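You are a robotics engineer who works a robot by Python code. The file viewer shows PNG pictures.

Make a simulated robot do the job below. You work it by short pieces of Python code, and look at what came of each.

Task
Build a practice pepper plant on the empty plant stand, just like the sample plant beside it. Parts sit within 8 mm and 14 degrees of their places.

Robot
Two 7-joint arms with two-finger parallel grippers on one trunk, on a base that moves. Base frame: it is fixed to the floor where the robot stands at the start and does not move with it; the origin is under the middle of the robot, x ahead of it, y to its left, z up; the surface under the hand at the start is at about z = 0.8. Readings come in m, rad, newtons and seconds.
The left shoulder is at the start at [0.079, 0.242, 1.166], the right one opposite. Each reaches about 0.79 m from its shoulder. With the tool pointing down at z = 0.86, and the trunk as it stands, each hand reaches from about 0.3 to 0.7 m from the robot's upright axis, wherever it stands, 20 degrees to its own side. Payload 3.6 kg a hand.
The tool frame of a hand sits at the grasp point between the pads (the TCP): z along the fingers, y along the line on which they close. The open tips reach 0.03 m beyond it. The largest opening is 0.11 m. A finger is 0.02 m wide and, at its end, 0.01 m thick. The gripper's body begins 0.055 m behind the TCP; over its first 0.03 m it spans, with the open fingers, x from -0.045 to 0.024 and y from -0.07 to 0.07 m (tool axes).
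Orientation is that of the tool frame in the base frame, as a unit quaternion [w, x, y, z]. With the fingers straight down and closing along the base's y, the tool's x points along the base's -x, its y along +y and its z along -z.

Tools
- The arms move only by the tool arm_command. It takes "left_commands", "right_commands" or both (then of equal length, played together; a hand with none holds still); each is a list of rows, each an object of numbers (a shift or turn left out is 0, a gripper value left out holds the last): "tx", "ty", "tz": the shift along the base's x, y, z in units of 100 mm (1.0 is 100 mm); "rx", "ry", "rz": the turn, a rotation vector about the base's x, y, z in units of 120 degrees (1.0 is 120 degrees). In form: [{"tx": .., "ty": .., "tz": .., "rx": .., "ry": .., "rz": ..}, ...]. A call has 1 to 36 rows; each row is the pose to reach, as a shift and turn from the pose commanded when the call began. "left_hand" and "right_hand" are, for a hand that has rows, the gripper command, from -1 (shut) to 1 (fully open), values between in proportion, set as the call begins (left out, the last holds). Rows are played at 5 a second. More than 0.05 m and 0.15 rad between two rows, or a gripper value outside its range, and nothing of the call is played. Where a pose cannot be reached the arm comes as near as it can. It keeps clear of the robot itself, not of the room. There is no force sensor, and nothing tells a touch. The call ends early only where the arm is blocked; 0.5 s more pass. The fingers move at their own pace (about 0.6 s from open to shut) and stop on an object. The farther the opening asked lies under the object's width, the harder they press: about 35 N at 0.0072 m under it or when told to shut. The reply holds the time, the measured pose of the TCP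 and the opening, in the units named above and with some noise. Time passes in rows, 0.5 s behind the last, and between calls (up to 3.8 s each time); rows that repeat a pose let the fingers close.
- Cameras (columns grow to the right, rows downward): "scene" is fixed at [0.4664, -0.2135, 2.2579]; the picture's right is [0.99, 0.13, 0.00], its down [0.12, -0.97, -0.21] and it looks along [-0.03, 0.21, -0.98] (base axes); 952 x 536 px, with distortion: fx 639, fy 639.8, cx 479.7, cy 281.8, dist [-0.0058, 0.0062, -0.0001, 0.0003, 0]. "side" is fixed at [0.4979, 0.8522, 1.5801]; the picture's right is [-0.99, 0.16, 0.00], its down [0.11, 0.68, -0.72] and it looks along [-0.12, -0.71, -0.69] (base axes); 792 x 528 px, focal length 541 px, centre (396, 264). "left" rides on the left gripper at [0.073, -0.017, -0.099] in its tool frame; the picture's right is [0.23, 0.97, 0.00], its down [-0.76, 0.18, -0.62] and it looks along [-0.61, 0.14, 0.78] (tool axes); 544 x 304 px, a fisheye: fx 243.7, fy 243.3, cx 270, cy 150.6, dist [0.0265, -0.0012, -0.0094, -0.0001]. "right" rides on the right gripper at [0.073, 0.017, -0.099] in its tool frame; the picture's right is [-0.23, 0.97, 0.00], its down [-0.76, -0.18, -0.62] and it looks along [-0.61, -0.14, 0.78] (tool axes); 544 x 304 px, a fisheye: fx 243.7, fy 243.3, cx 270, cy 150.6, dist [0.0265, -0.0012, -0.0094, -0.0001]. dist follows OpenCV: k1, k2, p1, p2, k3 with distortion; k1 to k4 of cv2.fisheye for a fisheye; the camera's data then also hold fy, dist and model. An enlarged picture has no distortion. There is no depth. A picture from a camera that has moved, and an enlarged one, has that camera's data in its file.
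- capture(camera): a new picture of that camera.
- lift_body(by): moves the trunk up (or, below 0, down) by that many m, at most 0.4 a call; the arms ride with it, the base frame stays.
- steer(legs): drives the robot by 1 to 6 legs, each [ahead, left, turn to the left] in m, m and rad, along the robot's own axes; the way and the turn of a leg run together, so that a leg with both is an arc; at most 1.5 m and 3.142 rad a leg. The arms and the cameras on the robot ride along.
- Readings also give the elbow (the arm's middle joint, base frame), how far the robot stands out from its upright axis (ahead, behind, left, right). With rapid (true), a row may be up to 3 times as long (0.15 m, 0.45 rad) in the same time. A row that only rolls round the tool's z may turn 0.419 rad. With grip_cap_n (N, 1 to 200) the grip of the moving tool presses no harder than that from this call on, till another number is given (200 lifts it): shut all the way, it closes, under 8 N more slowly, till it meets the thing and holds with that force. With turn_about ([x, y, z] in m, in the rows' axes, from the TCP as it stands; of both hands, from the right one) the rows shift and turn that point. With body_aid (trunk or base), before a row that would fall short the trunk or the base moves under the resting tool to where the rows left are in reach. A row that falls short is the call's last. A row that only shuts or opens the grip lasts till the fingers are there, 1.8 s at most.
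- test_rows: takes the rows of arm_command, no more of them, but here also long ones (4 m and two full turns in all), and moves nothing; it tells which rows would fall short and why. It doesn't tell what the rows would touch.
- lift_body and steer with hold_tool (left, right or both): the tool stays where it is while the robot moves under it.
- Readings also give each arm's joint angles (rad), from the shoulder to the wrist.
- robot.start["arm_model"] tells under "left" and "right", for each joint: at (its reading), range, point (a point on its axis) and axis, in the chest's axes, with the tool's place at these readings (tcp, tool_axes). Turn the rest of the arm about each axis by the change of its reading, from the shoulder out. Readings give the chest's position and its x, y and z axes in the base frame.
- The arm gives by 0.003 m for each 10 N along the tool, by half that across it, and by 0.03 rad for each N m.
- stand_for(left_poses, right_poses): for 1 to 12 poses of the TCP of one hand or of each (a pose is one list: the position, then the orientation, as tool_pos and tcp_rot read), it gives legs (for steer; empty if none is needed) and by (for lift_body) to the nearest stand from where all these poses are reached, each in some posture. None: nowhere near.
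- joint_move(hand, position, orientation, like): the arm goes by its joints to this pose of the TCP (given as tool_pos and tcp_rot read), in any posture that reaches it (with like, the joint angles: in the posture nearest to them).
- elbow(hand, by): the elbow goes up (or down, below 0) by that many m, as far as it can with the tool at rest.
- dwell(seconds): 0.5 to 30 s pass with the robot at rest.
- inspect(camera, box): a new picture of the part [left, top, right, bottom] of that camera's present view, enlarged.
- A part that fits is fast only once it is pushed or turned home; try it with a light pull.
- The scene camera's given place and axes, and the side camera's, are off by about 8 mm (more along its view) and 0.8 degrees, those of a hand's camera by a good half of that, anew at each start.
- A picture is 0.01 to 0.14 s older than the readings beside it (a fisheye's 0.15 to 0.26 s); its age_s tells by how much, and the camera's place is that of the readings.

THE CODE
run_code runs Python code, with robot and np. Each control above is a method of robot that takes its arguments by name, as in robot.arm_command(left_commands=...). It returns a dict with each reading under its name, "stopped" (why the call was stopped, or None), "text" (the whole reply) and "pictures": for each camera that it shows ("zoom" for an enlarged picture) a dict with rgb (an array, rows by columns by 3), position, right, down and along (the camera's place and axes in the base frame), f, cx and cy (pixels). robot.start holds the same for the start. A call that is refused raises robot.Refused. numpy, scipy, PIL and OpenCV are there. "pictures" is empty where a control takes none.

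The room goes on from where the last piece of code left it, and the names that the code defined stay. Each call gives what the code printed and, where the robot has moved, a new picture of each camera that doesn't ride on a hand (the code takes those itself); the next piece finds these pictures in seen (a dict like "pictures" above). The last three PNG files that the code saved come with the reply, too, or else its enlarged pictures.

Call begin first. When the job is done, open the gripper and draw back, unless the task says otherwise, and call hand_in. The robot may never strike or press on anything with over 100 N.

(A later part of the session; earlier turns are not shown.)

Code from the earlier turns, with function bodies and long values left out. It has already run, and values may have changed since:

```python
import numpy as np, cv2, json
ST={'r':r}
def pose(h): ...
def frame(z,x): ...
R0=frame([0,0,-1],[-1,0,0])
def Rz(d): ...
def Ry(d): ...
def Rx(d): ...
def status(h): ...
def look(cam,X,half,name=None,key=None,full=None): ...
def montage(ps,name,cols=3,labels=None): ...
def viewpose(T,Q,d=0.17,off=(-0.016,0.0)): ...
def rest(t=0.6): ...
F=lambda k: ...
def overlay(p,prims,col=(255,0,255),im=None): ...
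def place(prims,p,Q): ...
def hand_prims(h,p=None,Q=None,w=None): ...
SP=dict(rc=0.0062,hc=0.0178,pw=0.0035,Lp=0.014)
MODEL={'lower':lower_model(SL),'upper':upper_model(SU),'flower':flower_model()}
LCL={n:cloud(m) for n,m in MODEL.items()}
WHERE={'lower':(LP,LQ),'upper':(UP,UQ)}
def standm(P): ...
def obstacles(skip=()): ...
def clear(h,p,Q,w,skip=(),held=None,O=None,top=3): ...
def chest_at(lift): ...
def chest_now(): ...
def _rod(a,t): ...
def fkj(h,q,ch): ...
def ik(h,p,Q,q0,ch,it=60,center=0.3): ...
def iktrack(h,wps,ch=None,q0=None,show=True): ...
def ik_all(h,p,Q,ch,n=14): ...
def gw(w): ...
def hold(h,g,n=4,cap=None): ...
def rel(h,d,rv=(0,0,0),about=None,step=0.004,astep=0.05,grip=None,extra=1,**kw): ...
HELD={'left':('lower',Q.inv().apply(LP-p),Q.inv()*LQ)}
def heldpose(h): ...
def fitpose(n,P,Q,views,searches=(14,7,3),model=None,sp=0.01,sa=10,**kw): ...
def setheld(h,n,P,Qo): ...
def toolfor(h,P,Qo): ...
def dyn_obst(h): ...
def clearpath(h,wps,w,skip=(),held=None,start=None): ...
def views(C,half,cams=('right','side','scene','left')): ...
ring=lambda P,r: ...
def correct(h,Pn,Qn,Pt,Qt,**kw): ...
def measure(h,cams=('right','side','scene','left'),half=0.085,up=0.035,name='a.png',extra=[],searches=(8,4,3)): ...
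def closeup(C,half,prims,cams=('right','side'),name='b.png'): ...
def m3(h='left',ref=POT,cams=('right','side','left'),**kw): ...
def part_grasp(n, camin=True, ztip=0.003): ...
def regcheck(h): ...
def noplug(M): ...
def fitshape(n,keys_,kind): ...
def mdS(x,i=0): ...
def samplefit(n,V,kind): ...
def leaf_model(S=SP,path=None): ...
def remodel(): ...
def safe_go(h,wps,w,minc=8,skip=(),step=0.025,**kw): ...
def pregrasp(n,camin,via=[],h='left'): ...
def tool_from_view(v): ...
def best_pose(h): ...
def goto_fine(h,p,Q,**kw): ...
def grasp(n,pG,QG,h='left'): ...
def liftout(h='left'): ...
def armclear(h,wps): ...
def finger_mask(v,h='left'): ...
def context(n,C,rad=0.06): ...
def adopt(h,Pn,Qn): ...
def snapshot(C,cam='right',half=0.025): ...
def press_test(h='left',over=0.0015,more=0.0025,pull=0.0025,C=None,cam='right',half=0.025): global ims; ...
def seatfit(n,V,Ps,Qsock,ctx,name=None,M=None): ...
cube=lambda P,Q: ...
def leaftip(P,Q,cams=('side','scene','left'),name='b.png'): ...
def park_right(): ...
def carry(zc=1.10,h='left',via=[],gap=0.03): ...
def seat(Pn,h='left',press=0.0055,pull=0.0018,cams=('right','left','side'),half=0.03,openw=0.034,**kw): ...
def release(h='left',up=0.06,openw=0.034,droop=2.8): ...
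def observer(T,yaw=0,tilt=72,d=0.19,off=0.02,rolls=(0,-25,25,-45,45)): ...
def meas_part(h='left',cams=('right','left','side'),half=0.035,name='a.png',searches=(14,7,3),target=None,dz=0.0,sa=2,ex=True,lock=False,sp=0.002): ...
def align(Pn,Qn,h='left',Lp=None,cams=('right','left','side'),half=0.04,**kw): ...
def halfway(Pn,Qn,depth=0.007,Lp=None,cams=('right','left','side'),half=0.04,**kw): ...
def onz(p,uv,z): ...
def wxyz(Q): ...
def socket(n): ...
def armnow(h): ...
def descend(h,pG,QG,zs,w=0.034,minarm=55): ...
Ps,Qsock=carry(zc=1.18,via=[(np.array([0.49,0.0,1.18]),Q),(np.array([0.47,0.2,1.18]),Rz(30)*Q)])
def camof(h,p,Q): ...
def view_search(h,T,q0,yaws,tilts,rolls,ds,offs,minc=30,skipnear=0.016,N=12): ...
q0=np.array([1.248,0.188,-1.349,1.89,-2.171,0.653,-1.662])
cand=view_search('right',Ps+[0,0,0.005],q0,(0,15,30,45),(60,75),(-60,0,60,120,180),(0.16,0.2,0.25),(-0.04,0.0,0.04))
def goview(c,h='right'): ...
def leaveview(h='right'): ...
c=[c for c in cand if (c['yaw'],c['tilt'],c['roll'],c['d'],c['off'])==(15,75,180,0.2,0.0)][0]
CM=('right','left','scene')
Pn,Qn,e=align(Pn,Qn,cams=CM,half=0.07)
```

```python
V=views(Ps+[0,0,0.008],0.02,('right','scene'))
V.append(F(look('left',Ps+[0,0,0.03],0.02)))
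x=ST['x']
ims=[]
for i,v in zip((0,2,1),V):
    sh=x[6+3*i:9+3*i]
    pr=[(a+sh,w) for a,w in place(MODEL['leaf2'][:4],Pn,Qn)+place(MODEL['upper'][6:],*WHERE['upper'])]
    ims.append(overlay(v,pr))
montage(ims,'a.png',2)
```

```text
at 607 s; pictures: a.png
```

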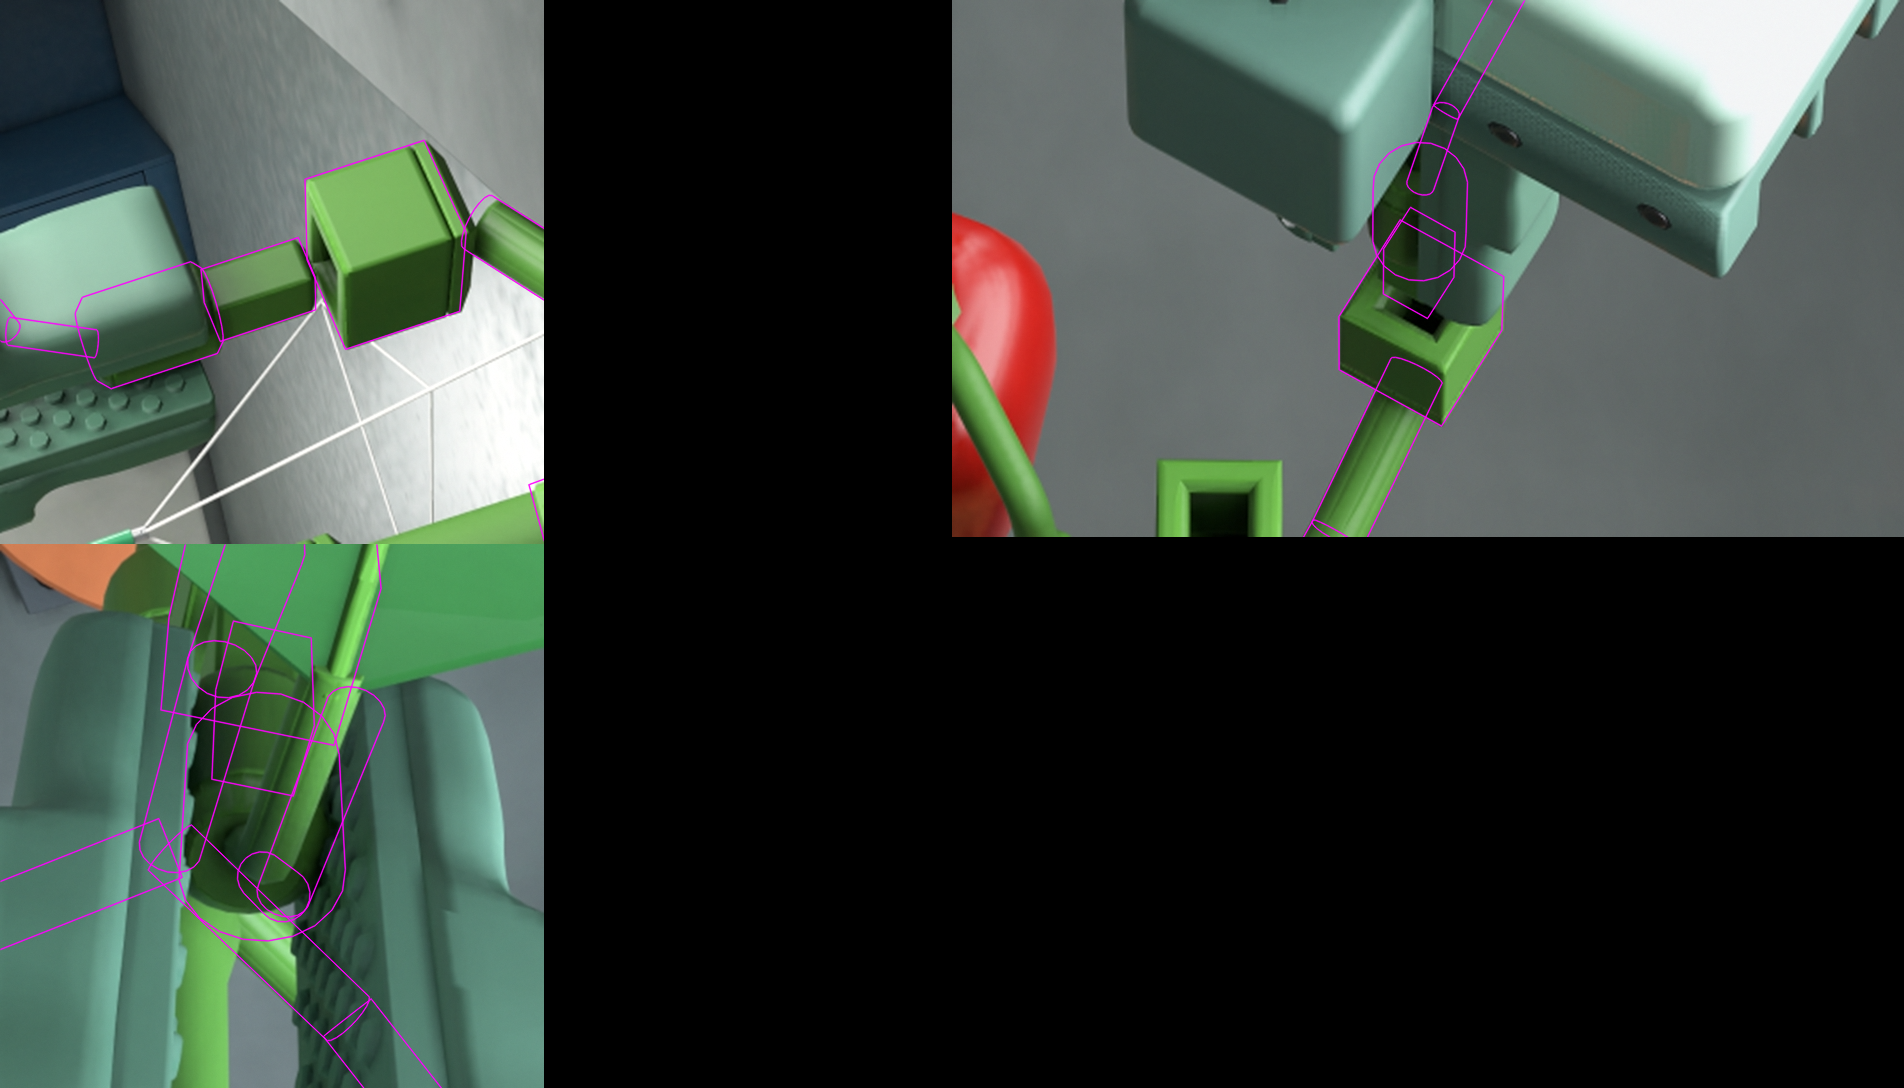

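```python
p,Q=pose('left'); n,t,R_=HELD['left']; print(t*1000)
HELD['left']=(n,t+Q.inv().apply([-0.0011,0.002,0]),R_); print(HELD['left'][1]*1000)
Pn,Qn=meas_part(cams=CM,half=0.03,sa=0.3,searches=(8,5,3),sp=0.001)
```

```text
[-1.2945  1.6884 32.2363]
[ 0.0955 -0.1218 32.2076]
fit: [(214, 0.55), (19, 0.33), (235, 0.4)] shifts mm []
  seat off (socket axes) mm [ 0.03  0.64 17.14] tip [0.14 0.66 2.84] deg [ 0.06 -0.45 -0.29] | vs hand [ 1.5 -0.4 -0.9] shifts [ 0.2 -0.8  0.3 -0.5 -1.3  1.1 -0.  -0.4  0.2]
at 607 s; pictures: a.png
```

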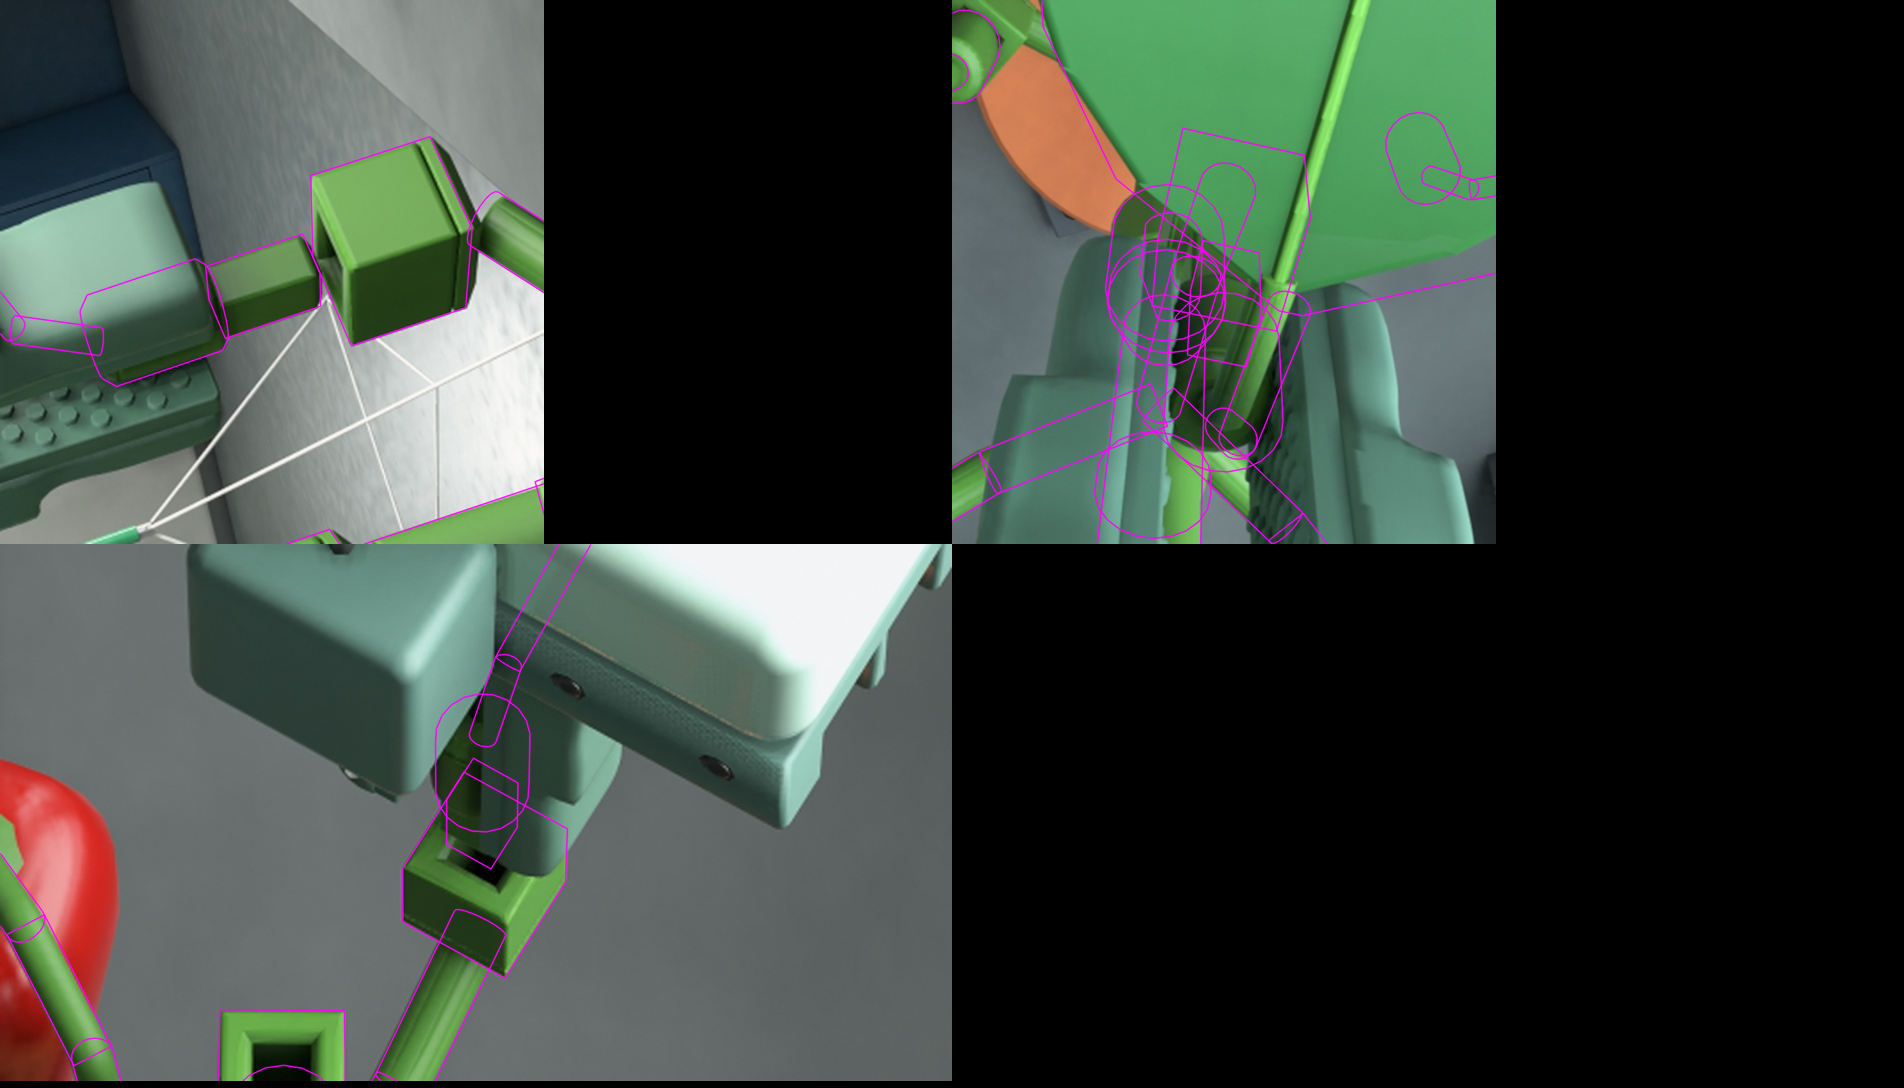

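```python
def closeups(Pn,Qn,cams,n,name='a.png',hf=0.02):
    x=ST['x']; ims=[]; Ps,_=socket(n)
    for i,c in enumerate(cams):
        v=F(look(c,Ps+[0,0,0.025 if c=='left' else 0.008],hf)); sh=x[6+3*i:9+3*i]
        ims.append(overlay(v,[(a+sh,w) for a,w in place(MODEL[n][:4],Pn,Qn)+place(MODEL['upper'][5:],*WHERE['upper'])]))
    montage(ims,name,2)
Pn,Qn=meas_part(cams=CM,half=0.07,searches=(8,5,3),lock=True,name=None)
closeups(Pn,Qn,CM,'leaf2')
```

```text
fit: [(306, 0.37), (104, 0.35), (273, 0.42)] shifts mm []
  seat off (socket axes) mm [ 1.27  2.25 16.87] tip [1.28 2.26 2.57] deg [ 0.06 -0.04 -0.37] | vs hand [ 0.5  1.4 -1.2] shifts [-0.  -0.3  0.2 -0.5 -1.4  1.2 -0.2 -0.3  0.3]
at 607 s; pictures: a.png
```

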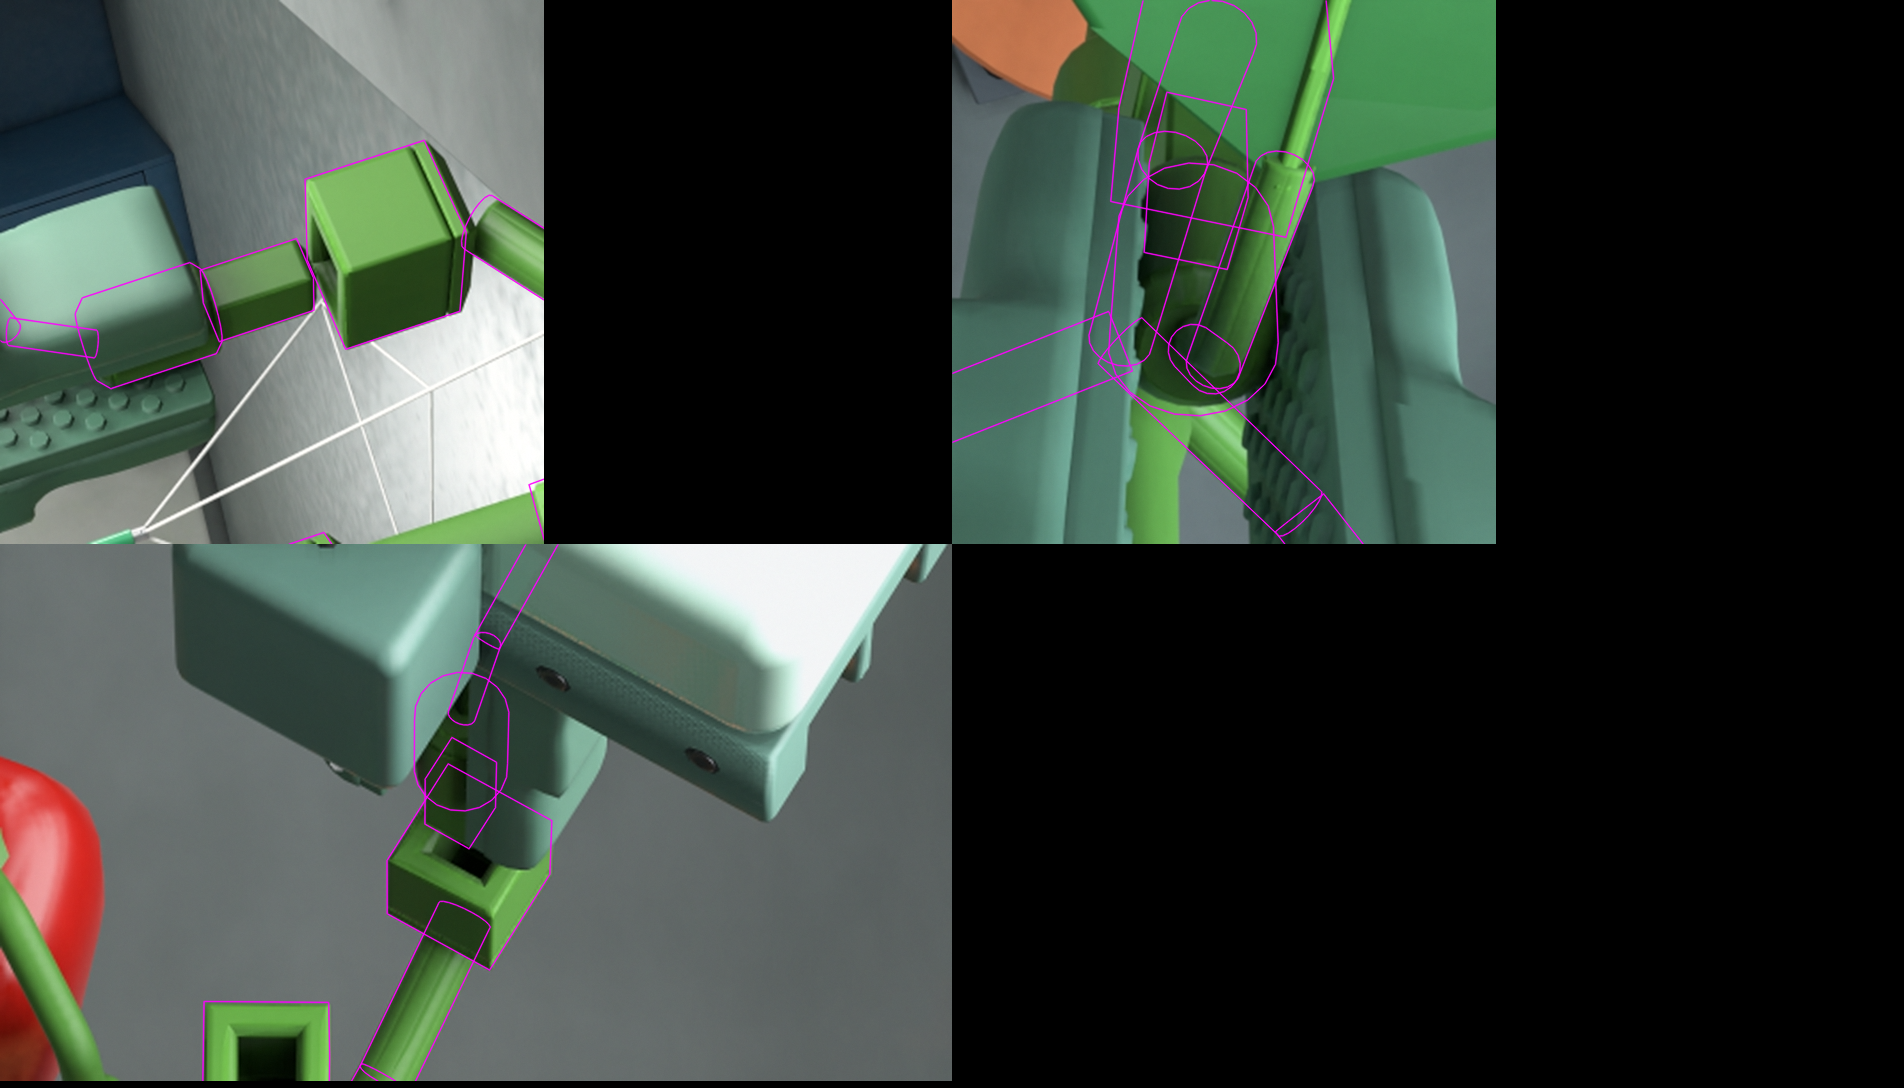

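```python
MK=dict(cams=CM,half=0.07,searches=(8,5,3),lock=True,name=None)
for it in range(4):
    e=Ps-(Pn+Qn.apply([0,0,-SP['Lp']])); print('e',np.round(e*1000,2))
    if np.hypot(*e[:2])<0.0007: break
    rel('left',[e[0]*0.85,e[1]*0.85,0]); rest(0.7); Pn,Qn=meas_part(**MK)
e=Ps-(Pn+Qn.apply([0,0,-SP['Lp']]))
if np.hypot(*e[:2])<0.0008:
    rel('left',[e[0]*0.5,e[1]*0.5,e[2]-0.007],step=0.0015); rest(0.7); Pn,Qn=meas_part(**MK)
closeups(Pn,Qn,CM,'leaf2')
```

```text
e [ 1.58 -2.09 -2.55]
left moved mm [ 0.4 -1.1 -0.7] of [ 1.3 -1.8  0. ] turn [ 0.1  0.1 -0. ] at [0.4098 0.3094 1.1063] w 0.0109 None
fit: [(305, 0.38), (113, 0.34), (270, 0.37)] shifts mm []
  seat off (socket axes) mm [ 0.47  0.3  16.65] tip [0.49 0.32 2.35] deg [ 0.05 -0.07 -0.34] | vs hand [-1.2  0.8 -1. ] shifts [-0.1 -0.3  0.2  1.2 -0.8  1.  -0.1 -0.4  0.4]
e [ 0.11 -0.58 -2.34]
left moved mm [  0.8  -0.2 -10. ] of [ 0.1 -0.3 -9.3] turn [-0.1  0.1 -0.2] at [0.4101 0.3094 1.0967] w 0.0109 None
fit: [(293, 0.4), (123, 0.35), (283, 0.39)] shifts mm []
  seat off (socket axes) mm [-0.17 -0.1   7.17] tip [-0.15 -0.08 -7.13] deg [ 0.09 -0.07 -0.24] | vs hand [ 0.2  0.6 -0.9] shifts [-0.2 -0.1  0.1 -0.2 -0.6  0.9 -0.1 -0.2  0.2]
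at 611 s; pictures: scene, side, a.png
```

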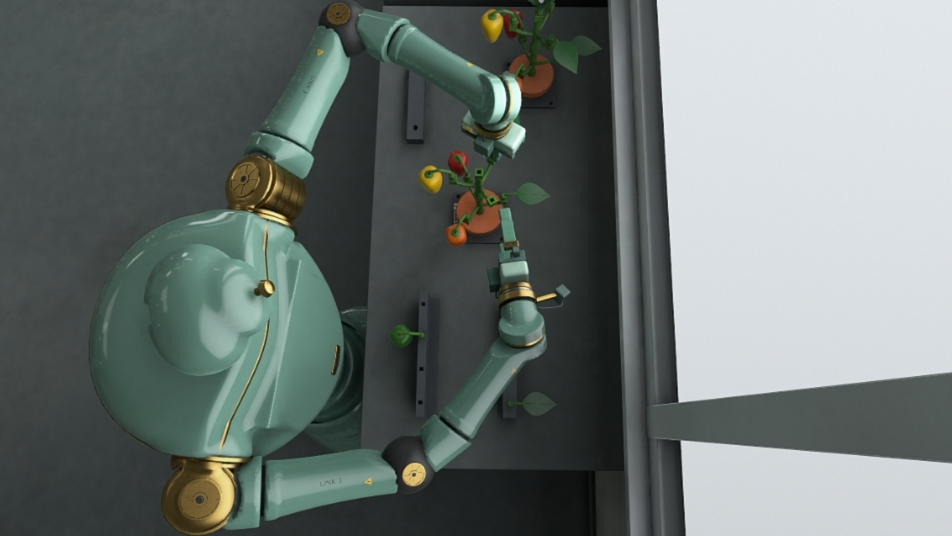

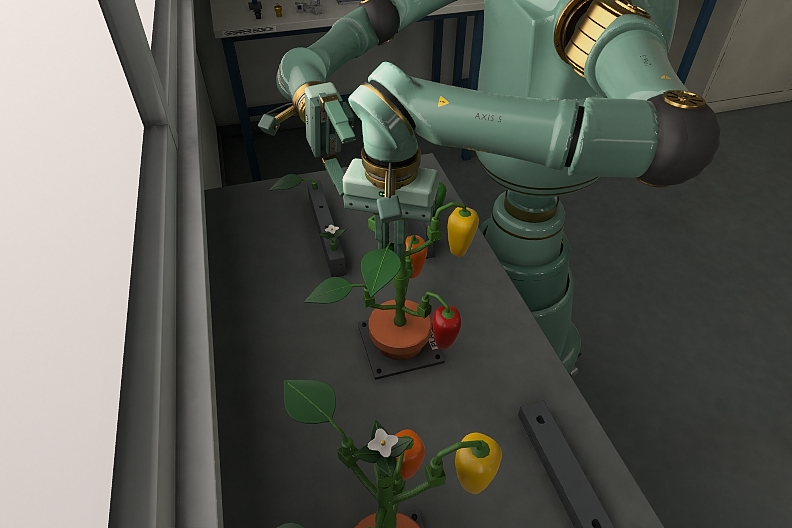

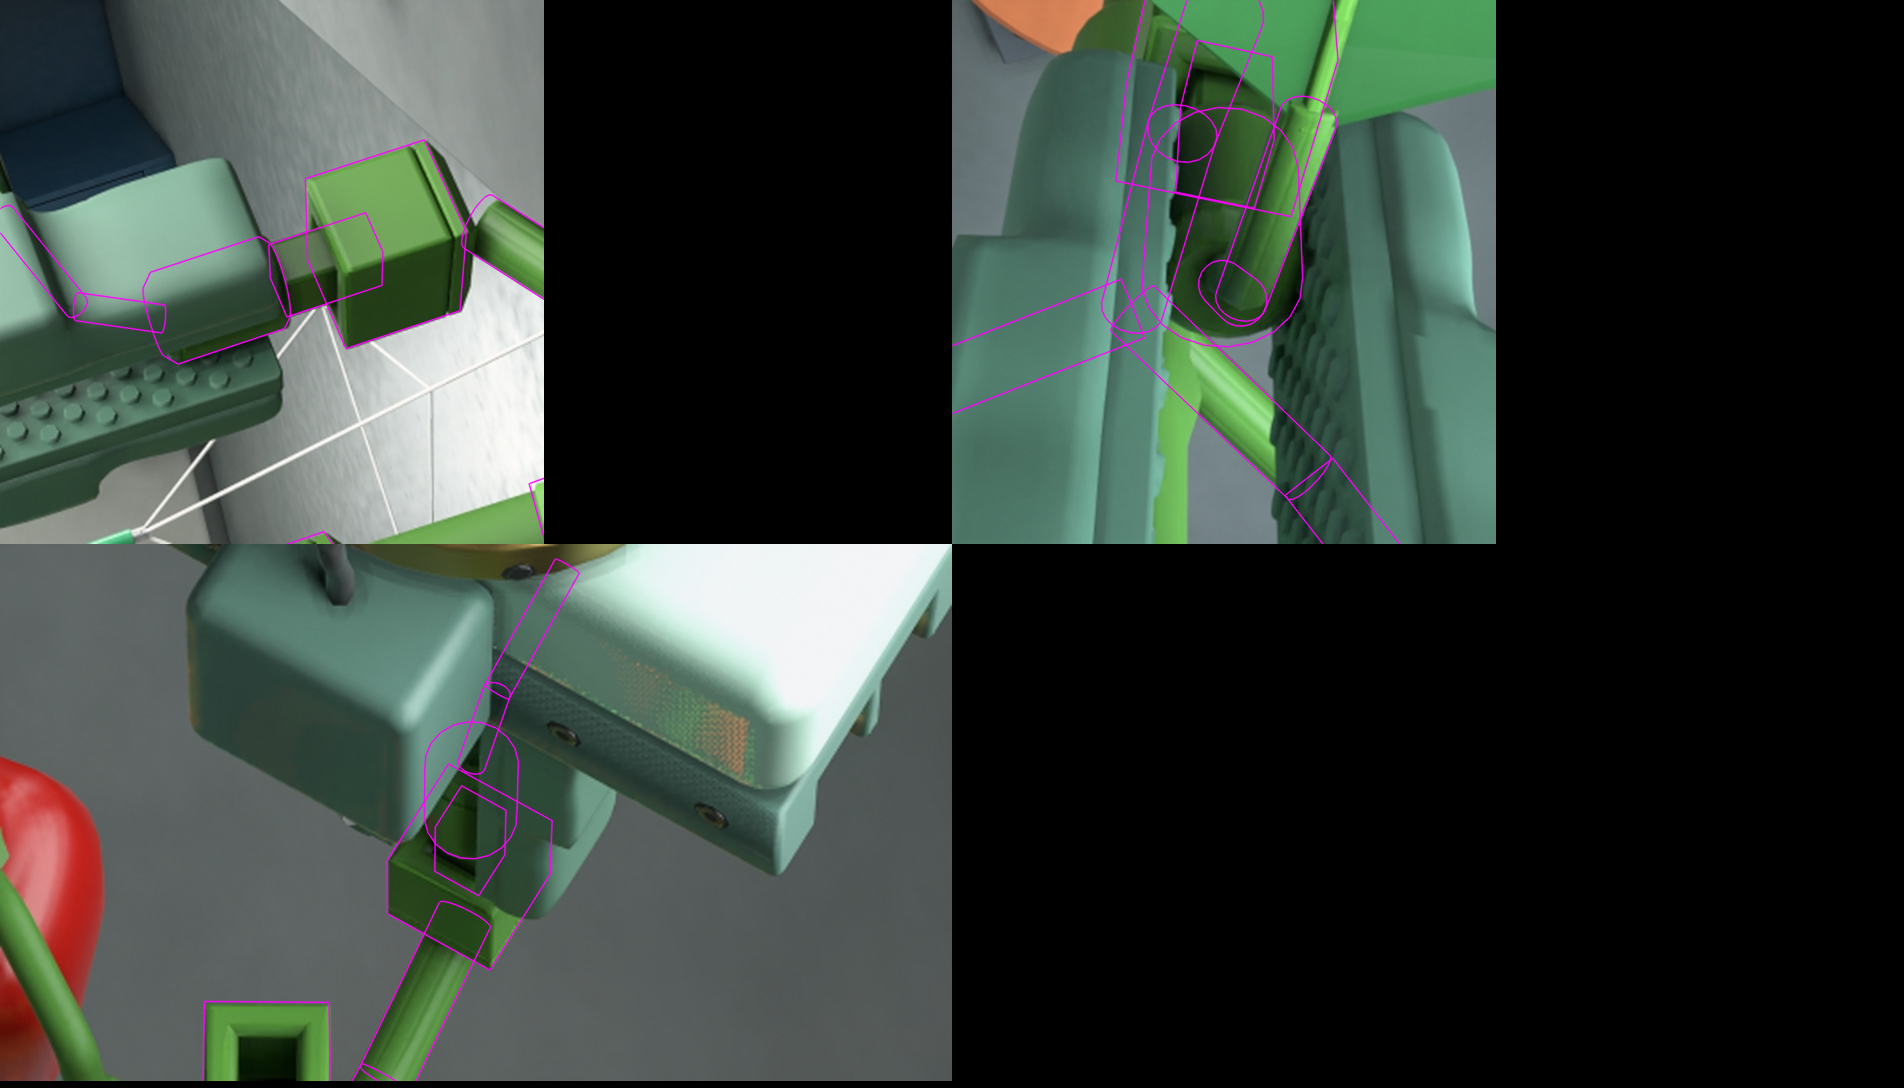

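```python
Pa,Qa=seat(Pn,cams=CM,half=0.07,lock=True,press=0.005)
print('seat dz mm',(Pa[2]-Ps[2])*1000)
if abs(Pa[2]-Ps[2])<0.0015:
    release()
    montage([look(c,Ps+[0,0,0.008],0.025) for c in ('right','scene')],'b.png',2)
```

```text
left moved mm [-0.3 -0.6 -6.8] of [ 0.   0.  -7.2] turn [-0.2  0.  -0. ] at [0.4098 0.3088 1.0899] w 0.0109 None
left moved mm [-0.4  0.  -0.1] of [ 0.  0. -5.] turn [ 0.3 -0.4  0.2] at [0.4094 0.3088 1.0898] w 0.0109 None
pressed
fit: [(249, 0.5), (114, 0.33), (279, 0.34)] shifts mm []
  seat off (socket axes) mm [0.22 0.41 0.18] tip [  0.31   0.38 -14.12] deg [-0.1  -0.37 -0.28] | vs hand [ 0.3  1.3 -0.7] shifts [ 0.3  0.8  1.7 -0.3 -1.3  0.7 -0.1 -0.1  0.3]
left moved mm [ 1.4 -0.3  2.4] of [0.  0.  6.8] turn [-0.3  0.4 -0.1] at [0.4108 0.3085 1.0922] w 0.0109 None
pulled
fit: [(256, 0.5), (118, 0.29), (280, 0.36)] shifts mm []
  seat off (socket axes) mm [ 0.23 -0.27  1.77] tip [  0.21  -0.25 -12.53] deg [ 0.06  0.06 -0.36] | vs hand [-0.   1.2 -0.9] shifts [ 0.4  0.9  1.8  0.  -1.2  0.9 -0.  -0.2  0.3]
rise mm 1.59
left moved mm [ 0.3  0.  -3.7] of [ 0.   0.  -5.8] turn [ 0.3 -0.2 -0.1] at [0.4111 0.3085 1.0885] w 0.0109 None
left moved mm [-0.3  0.1  0.1] of [0.  0.  3.5] turn [-0.1  0.1  0.1] at [0.4108 0.3086 1.0886] w 0.0109 None
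seat dz mm 0.1770335257893496
left width 0.0339 pos [0.4085, 0.3081, 1.089] None
left moved mm [ 0.8  0.1 59.7] of [ 0.  0. 60.] turn [0. 0. 0.] at [0.4093 0.3082 1.1487] w 0.0339 None
fit: [(168, 0.23), (279, 0.51), (189, 0.59)] shifts mm []
leaf2 seat off mm [-0.08 -0.24  0.18] deg [-1.17  3.19  0.2 ] shifts [ 1.3 -0.1  1.1 -0.1  0.6  0.2  1.3  0.3  0.6]
at 624 s; pictures: scene, side, a.png, b.png
```

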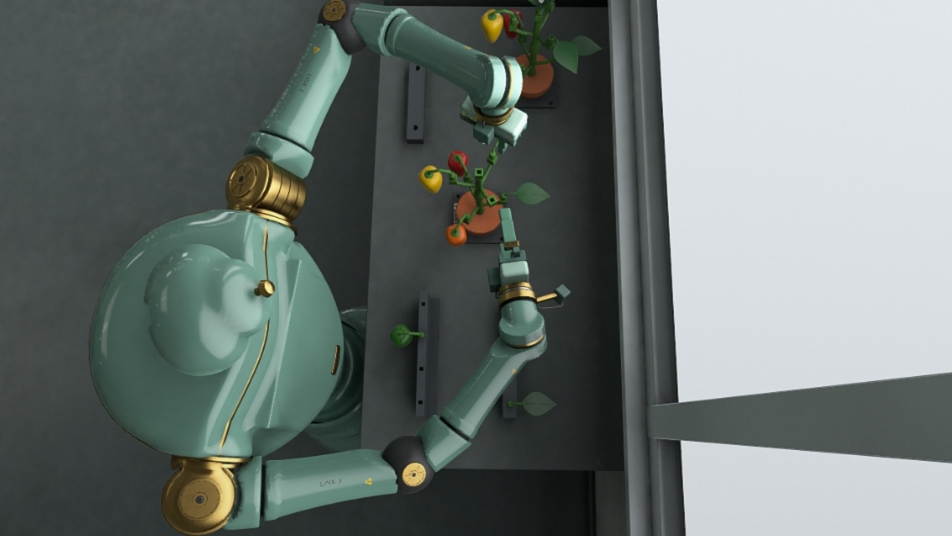

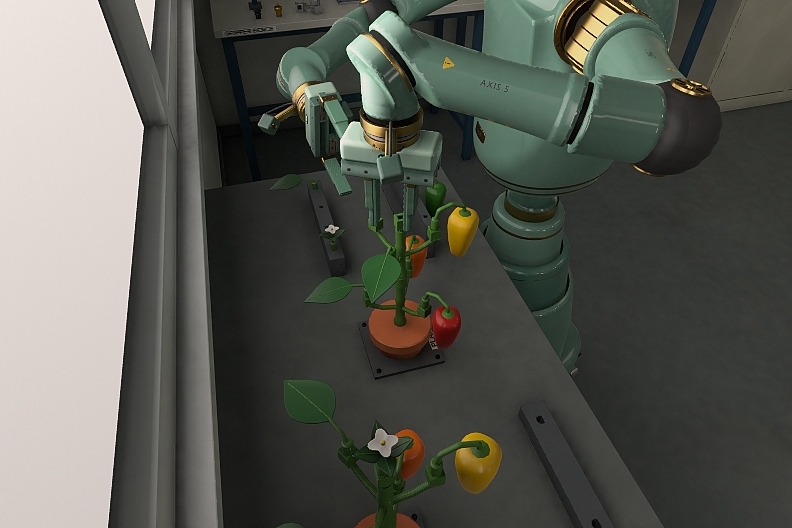

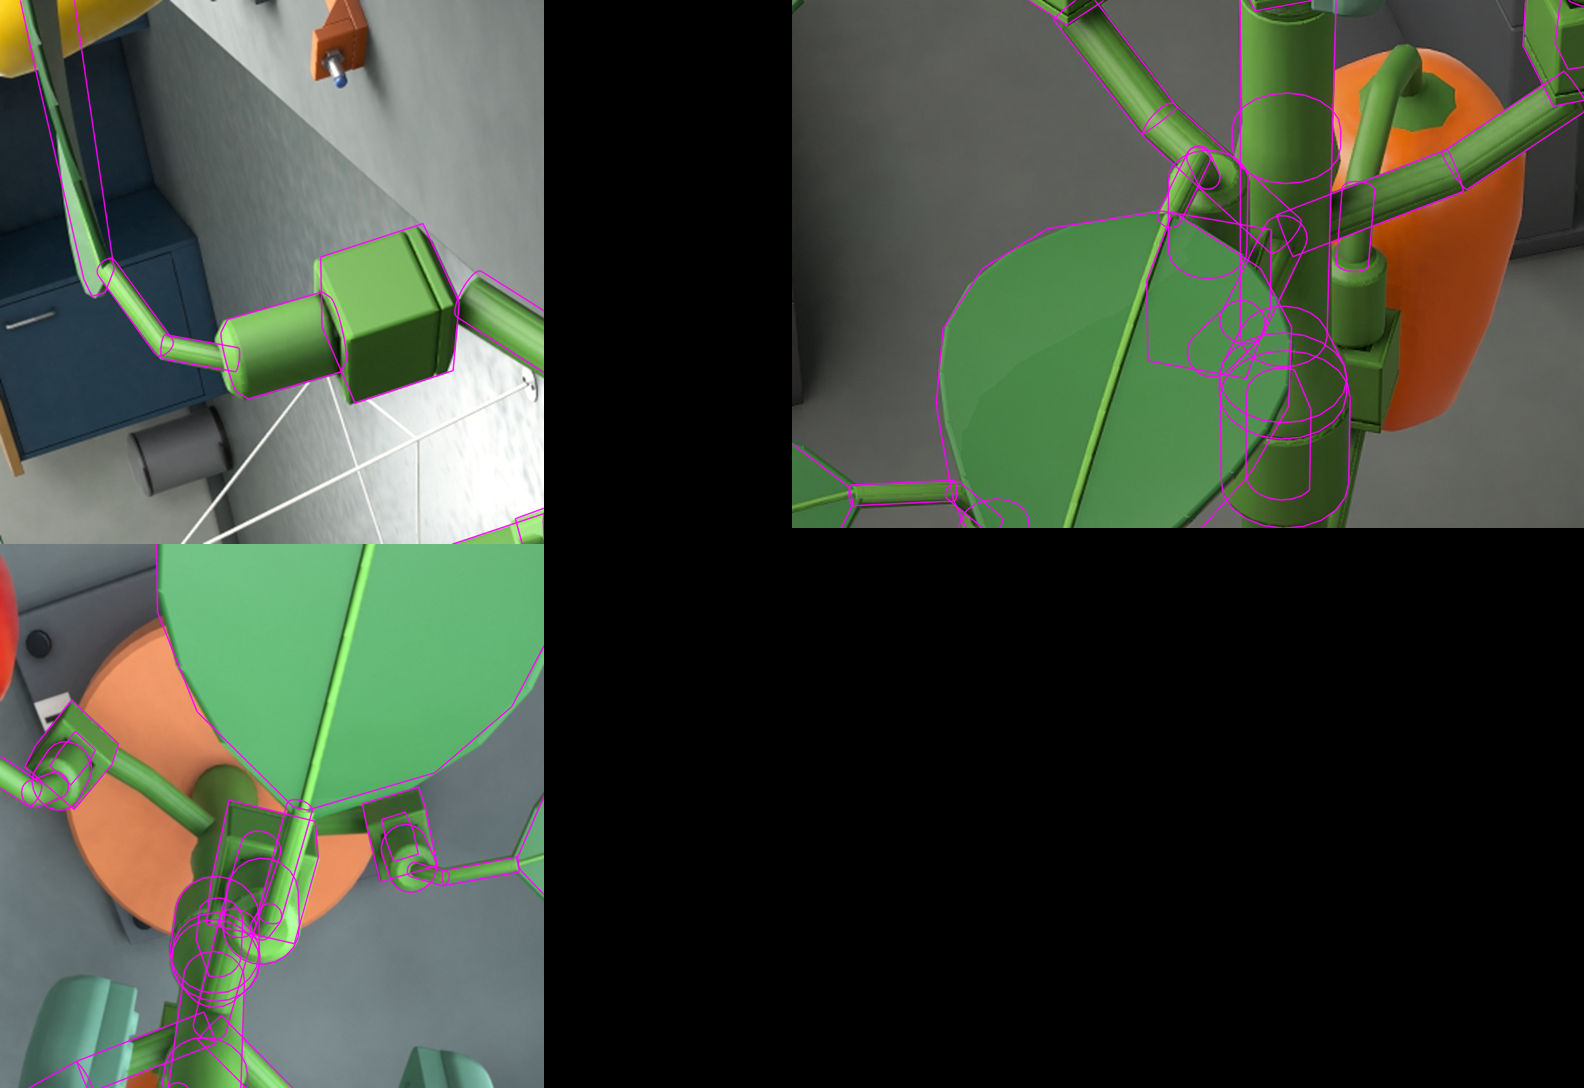

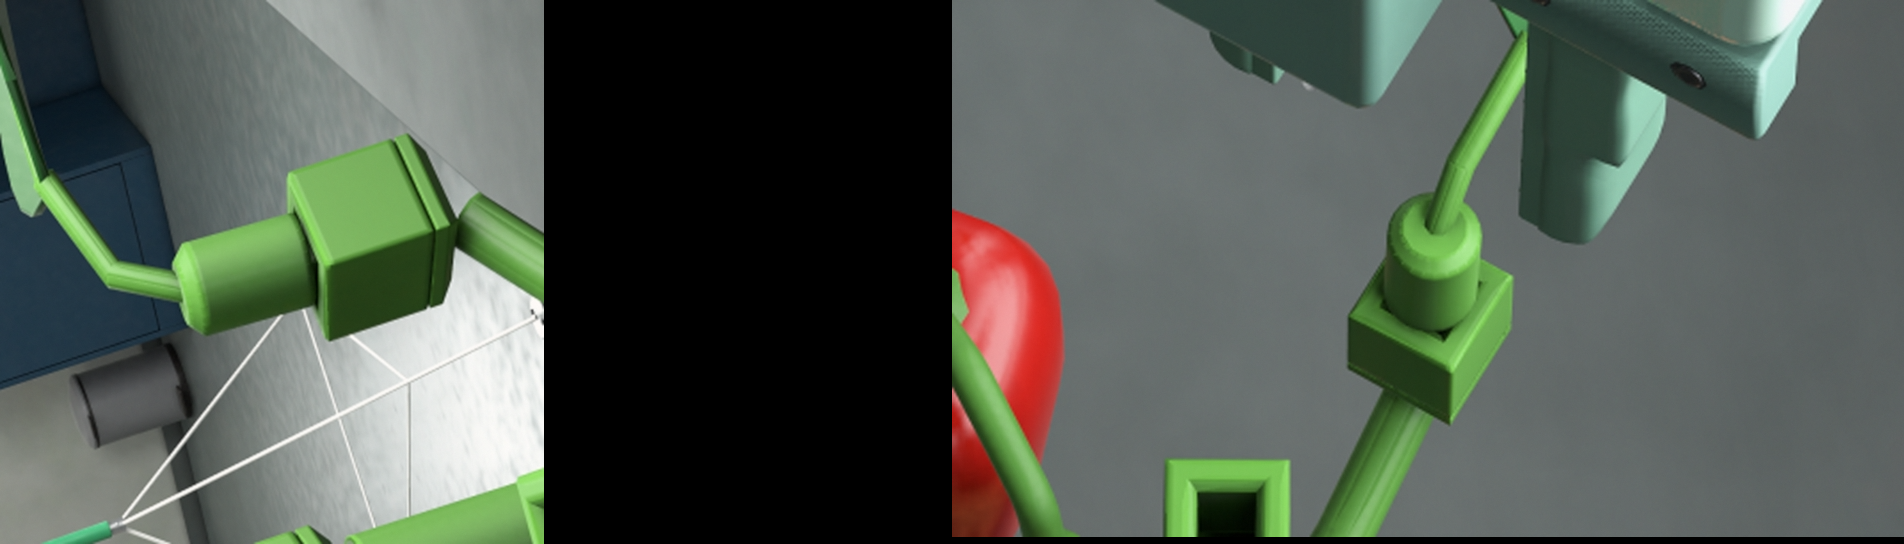

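```python
leaveview()
Pf,Qf=WHERE['flower']; print(Pf,Qf.as_euler('ZYX',degrees=True))
for v,w in MODEL['flower']: print(np.round(v.min(0),4),np.round(v.max(0),4),w)
def flower_grasp(t,phi,zc=0.0115,over=0.010):
    # approach along azimuth phi (part frame), t degrees below level, camera on top
    a=np.radians(t); Qs=Rz(phi)*frame([np.cos(a),0,-np.sin(a)],[np.sin(a),0,np.cos(a)])
    return np.array([0,0,zc])-Qs.apply([0,0,0.03-over]),Qs
W0=dict(WHERE)
P3,Q3=socket('leaf3'); Psf,Qsf=socket('flower'); ch=chest_now()
Opick={k:v for k,v in obstacles(('leaf3',)).items()}
WHERE['leaf3']=(P3,Q3*Ry(2.8)); Oput=obstacles(('flower',)); WHERE.update(W0)
Oput['flower']=Qsf.apply(LCL['flower'])+Psf
for t in (10,20,30):
    for az in (0,30,45,60,75,90,105):
        ps,Qs=flower_grasp(t,az); Qy=Rz(6.5)
        a=(Pf+Qy.apply(ps),Qy*Qs); b=(Psf+Qy.apply(ps),Qy*Qs)
        print(t,az,'pick',clear('right',*a,0.03,O=Opick,top=3),'put',clear('right',*b,0.03,O=Oput,top=3))
```

```text
clear [(87.7, 'upper', 'tip+'), (155.3, 'upper', 'tip+'), (242.6, 'prack', 'tip-'), (248.4, 'prack', 'tip-')] every row is in reach
right at [ 0.4179 -0.3017  1.1612] err mm [-2.1 -1.7  1.2] deg [-0.0093 -0.023   0.0934] w 0.1099 stopped None
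right at [ 0.3998 -0.4986  1.132 ] err mm [-0.2  1.4  2. ] deg [ 0.0336  0.1072 -0.4728] w 0.1099 stopped None
[0.4838 0.0443 0.85  ] [6.5 0.  0. ]
[-0.0061 -0.0061  0.    ] [0.0061 0.0061 0.0183] 1
[-0.0034 -0.0034 -0.0143] [0.0034 0.0034 0.    ] 1
[-0.003 -0.003  0.017] [0.003 0.003 0.045] 0.5
[-0.0135 -0.0135  0.043 ] [0.0135 0.0135 0.052 ] 0
[ 0.002  -0.0075  0.03  ] [0.0278 0.0075 0.044 ] 0
[-0.0075  0.002   0.03  ] [0.0075 0.0278 0.044 ] 0
[-0.0278 -0.0075  0.03  ] [-0.002   0.0075  0.044 ] 0
[-0.0075 -0.0278  0.03  ] [ 0.0075 -0.002   0.044 ] 0
10 0 pick [(-41.7, 'prack', 'wrist'), (-0.1, 'lrack', 'tip+'), (1.0, 'green', 'wrist')] put [(-12.8, 'yellow', 'box'), (7.0, 'upper', 'tip+'), (8.8, 'flower', 'tip-')]
10 30 pick [(-37.1, 'prack', 'wrist'), (-16.6, 'green', 'wrist'), (-0.0, 'lrack', 'tip+')] put [(-1.4, 'yellow', 'rail'), (4.2, 'upper', 'tip+'), (8.8, 'flower', 'tip-')]
10 45 pick [(-19.5, 'prack', 'wrist'), (0.0, 'lrack', 'tip-'), (9.0, 'flower', 'tip+')] put [(3.9, 'upper', 'tip+'), (8.4, 'yellow', 'rail'), (8.9, 'flower', 'tip-')]
10 60 pick [(0.1, 'lrack', 'tip-'), (8.9, 'flower', 'tip-'), (16.4, 'prack', 'wrist')] put [(4.2, 'upper', 'tip-'), (8.7, 'leaf3', 'rail'), (8.8, 'flower', 'tip-')]
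10 75 pick [(-10.9, 'lrack', 'box'), (8.9, 'flower', 'tip-'), (25.2, 'table', '')] put [(0.2, 'leaf3', 'rail'), (5.3, 'upper', 'tip-'), (8.8, 'flower', 'tip-')]
10 90 pick [(-11.1, 'lrack', 'box'), (8.9, 'flower', 'tip-'), (25.2, 'table', '')] put [(-0.2, 'leaf3', 'rail'), (7.0, 'upper', 'tip+'), (8.8, 'flower', 'tip-')]
10 105 pick [(-11.0, 'lrack', 'box'), (8.9, 'flower', 'tip+'), (25.2, 'table', '')] put [(-12.8, 'leaf3', 'box'), (5.2, 'upper', 'tip+'), (8.8, 'flower', 'tip-')]
20 0 pick [(-10.4, 'prack', 'wrist'), (-1.0, 'lrack', 'tip+'), (8.9, 'flower', 'tip-')] put [(-6.6, 'yellow', 'box'), (7.0, 'upper', 'tip+'), (8.8, 'flower', 'tip-')]
20 30 pick [(-9.2, 'green', 'wrist'), (-1.7, 'prack', 'wrist'), (-1.0, 'lrack', 'tip+')] put [(4.1, 'upper', 'tip+'), (7.9, 'flower', 'fin-'), (10.7, 'yellow', 'rail')]
20 45 pick [(-0.8, 'lrack', 'tip-'), (8.2, 'flower', 'fin-'), (11.9, 'prack', 'wrist')] put [(3.8, 'upper', 'tip+'), (8.0, 'flower', 'fin-'), (13.1, 'yellow', 'fin-')]
20 60 pick [(-0.8, 'lrack', 'tip-'), (7.9, 'flower', 'fin-'), (39.2, 'prack', 'wrist')] put [(4.1, 'upper', 'tip-'), (7.8, 'flower', 'fin-'), (16.9, 'yellow', 'fin-')]
20 75 pick [(-6.1, 'lrack', 'box'), (7.7, 'flower', 'fin-'), (40.9, 'table', '')] put [(5.2, 'upper', 'tip-'), (7.7, 'flower', 'fin-'), (13.7, 'leaf3', 'rail')]
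20 90 pick [(-6.0, 'lrack', 'box'), (8.9, 'flower', 'tip-'), (40.9, 'table', '')] put [(6.2, 'leaf3', 'box'), (7.0, 'upper', 'tip+'), (8.8, 'flower', 'tip-')]
20 105 pick [(-6.2, 'lrack', 'box'), (7.7, 'flower', 'fin+'), (40.9, 'table', '')] put [(-6.9, 'leaf3', 'box'), (5.2, 'upper', 'tip+'), (7.8, 'flower', 'fin-')]
30 0 pick [(-1.4, 'lrack', 'tip+'), (5.6, 'flower', 'fin+'), (20.2, 'prack', 'wrist')] put [(5.4, 'flower', 'fin-'), (6.4, 'yellow', 'box'), (7.0, 'upper', 'tip+')]
30 30 pick [(-1.6, 'lrack', 'tip+'), (2.6, 'flower', 'fin-'), (13.3, 'green', 'wrist')] put [(2.4, 'flower', 'fin-'), (4.1, 'upper', 'tip+'), (20.7, 'yellow', 'fin-')]
30 45 pick [(-1.3, 'lrack', 'tip-'), (3.4, 'flower', 'fin-'), (43.9, 'prack', 'body')] put [(3.3, 'flower', 'fin-'), (3.7, 'upper', 'tip+'), (18.1, 'yellow', 'fin-')]
30 60 pick [(-0.9, 'lrack', 'tip+'), (2.7, 'flower', 'fin+'), (46.8, 'table', '')] put [(3.0, 'flower', 'fin+'), (4.1, 'upper', 'tip-'), (19.0, 'yellow', 'fin-')]
30 75 pick [(-1.2, 'lrack', 'tip-'), (4.4, 'flower', 'fin-'), (46.8, 'table', '')] put [(4.3, 'flower', 'fin-'), (5.3, 'upper', 'tip-'), (24.0, 'leaf3', 'fin+')]
30 90 pick [(0.0, 'lrack', 'tip-'), (5.6, 'flower', 'fin-'), (46.8, 'table', '')] put [(5.7, 'flower', 'fin-'), (7.0, 'upper', 'tip+'), (9.8, 'leaf3', 'box')]
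30 105 pick [(-1.1, 'lrack', 'tip+'), (4.4, 'flower', 'fin+'), (46.8, 'table', '')] put [(4.6, 'flower', 'fin+'), (5.3, 'upper', 'tip+'), (7.3, 'leaf3', 'box')]
at 632 s; pictures: scene, side
```

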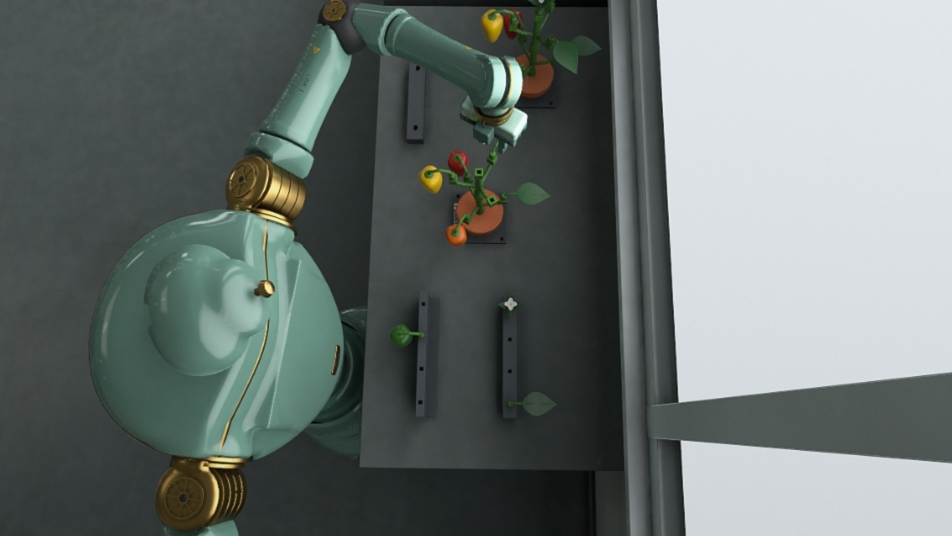

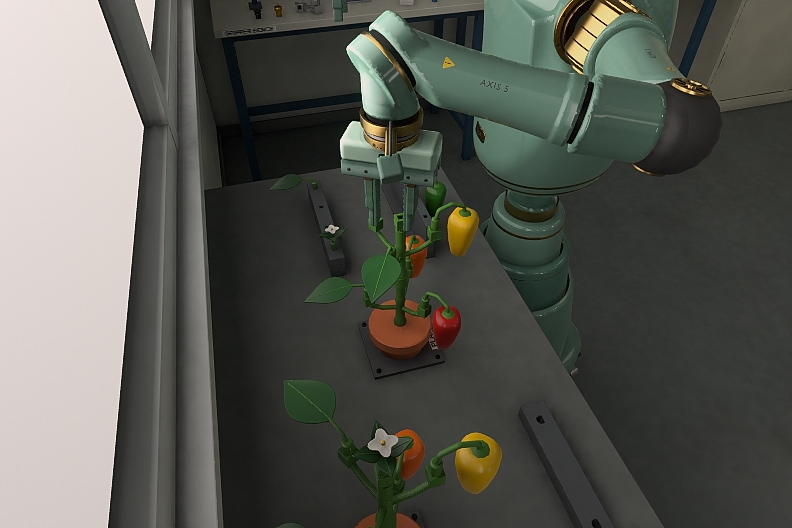

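```python
P,Qo=WHERE['leaf3']; ps,Qs=part_grasp('leaf3',True,0.0035); pG=P+Qo.apply(ps); QG=Qo*Qs
p,Q=pose('left')
wps=[(np.array([0.42,0.31,1.19]),Q),(np.array([0.46,0.12,1.18]),Rz(-55)*R0),(np.array([pG[0],pG[1],1.12]),QG)]
print(armclear('left',wps+[(pG,QG)]))
safe_go('left',wps,0.034,minc=15); status('left'); print(armnow('left'))
descend('left',pG,QG,(1.04,0.96))
pre=pG+Qo.apply([0,0,0.022])
safe_go('left',[(pre,QG)],0.034,step=0.01); rest(0.7); status('left'); print(armnow('left'))
V=views(P+[0,0,0.015],0.04,('left','side'))
montage([overlay(v,place(noplug(MODEL['leaf3']),P,Qo)+hand_prims('left')[:2]) for v in V],'a.png',2)
```

```text
[(207, 0.28, [0.16, 0.41, 1.31]), (183, 0.34, [0.26, 0.33, 1.34]), (183, 0.38, [0.36, 0.08, 1.28]), (128, 0.29, [0.33, 0.05, 1.14])]
clear [(44.0, 'leaf2', 'tip-'), (67.2, 'upper', 'tip-'), (131.2, 'upper', 'tip+')] every row is in reach
left at [ 0.5073 -0.1664  1.1202] err mm [-2.2043 -2.2247  0.2   ] deg [ 0.147   0.0783 -0.3095] w 0.0339 stopped None
left pos [ 0.5073 -0.1664  1.1202] z [-0.0499 -0.0027 -0.9987] x [-0.9929 -0.1078  0.0499] w 0.0339 q [ 1.976 -0.059 -1.922  1.079  2.599 -1.726  1.674] elb [0.3455, 0.0708, 1.3444] stopped None
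[(218, 'yellow'), (248, 'upper')]
clear [(128.3, 'leaf3', 'tip+')] every row is in reach
left at [ 0.5122 -0.1624  1.0391] err mm [ 2.6957  1.7753 -0.9   ] deg [-0.1813 -0.0551  0.0423] w 0.0339 stopped None
1.04 [(195, 'yellow'), (215, 'upper')] 
clear [(51.4, 'leaf3', 'tip+')] every row is in reach
0.96 [(175, 'yellow'), (188, 'upper')] 
clear [(13.9, 'leaf3', 'tip-')] every row is in reach
left at [ 0.5111 -0.1638  0.9043] err mm [ 0.5279  0.2536 -1.1337] deg [ 0.0503 -0.042   0.151 ] w 0.0339 stopped None
left pos [ 0.5111 -0.164   0.9047] z [-0.0478 -0.0048 -0.9988] x [-0.9921 -0.1157  0.048 ] w 0.0339 q [ 1.536 -0.127 -2.016  0.899  2.185 -1.391  1.51 ] elb [0.3563, 0.0475, 1.2109] stopped None
[(155, 'leaf3'), (161, 'yellow')]
at 643 s; pictures: scene, side, a.png
```

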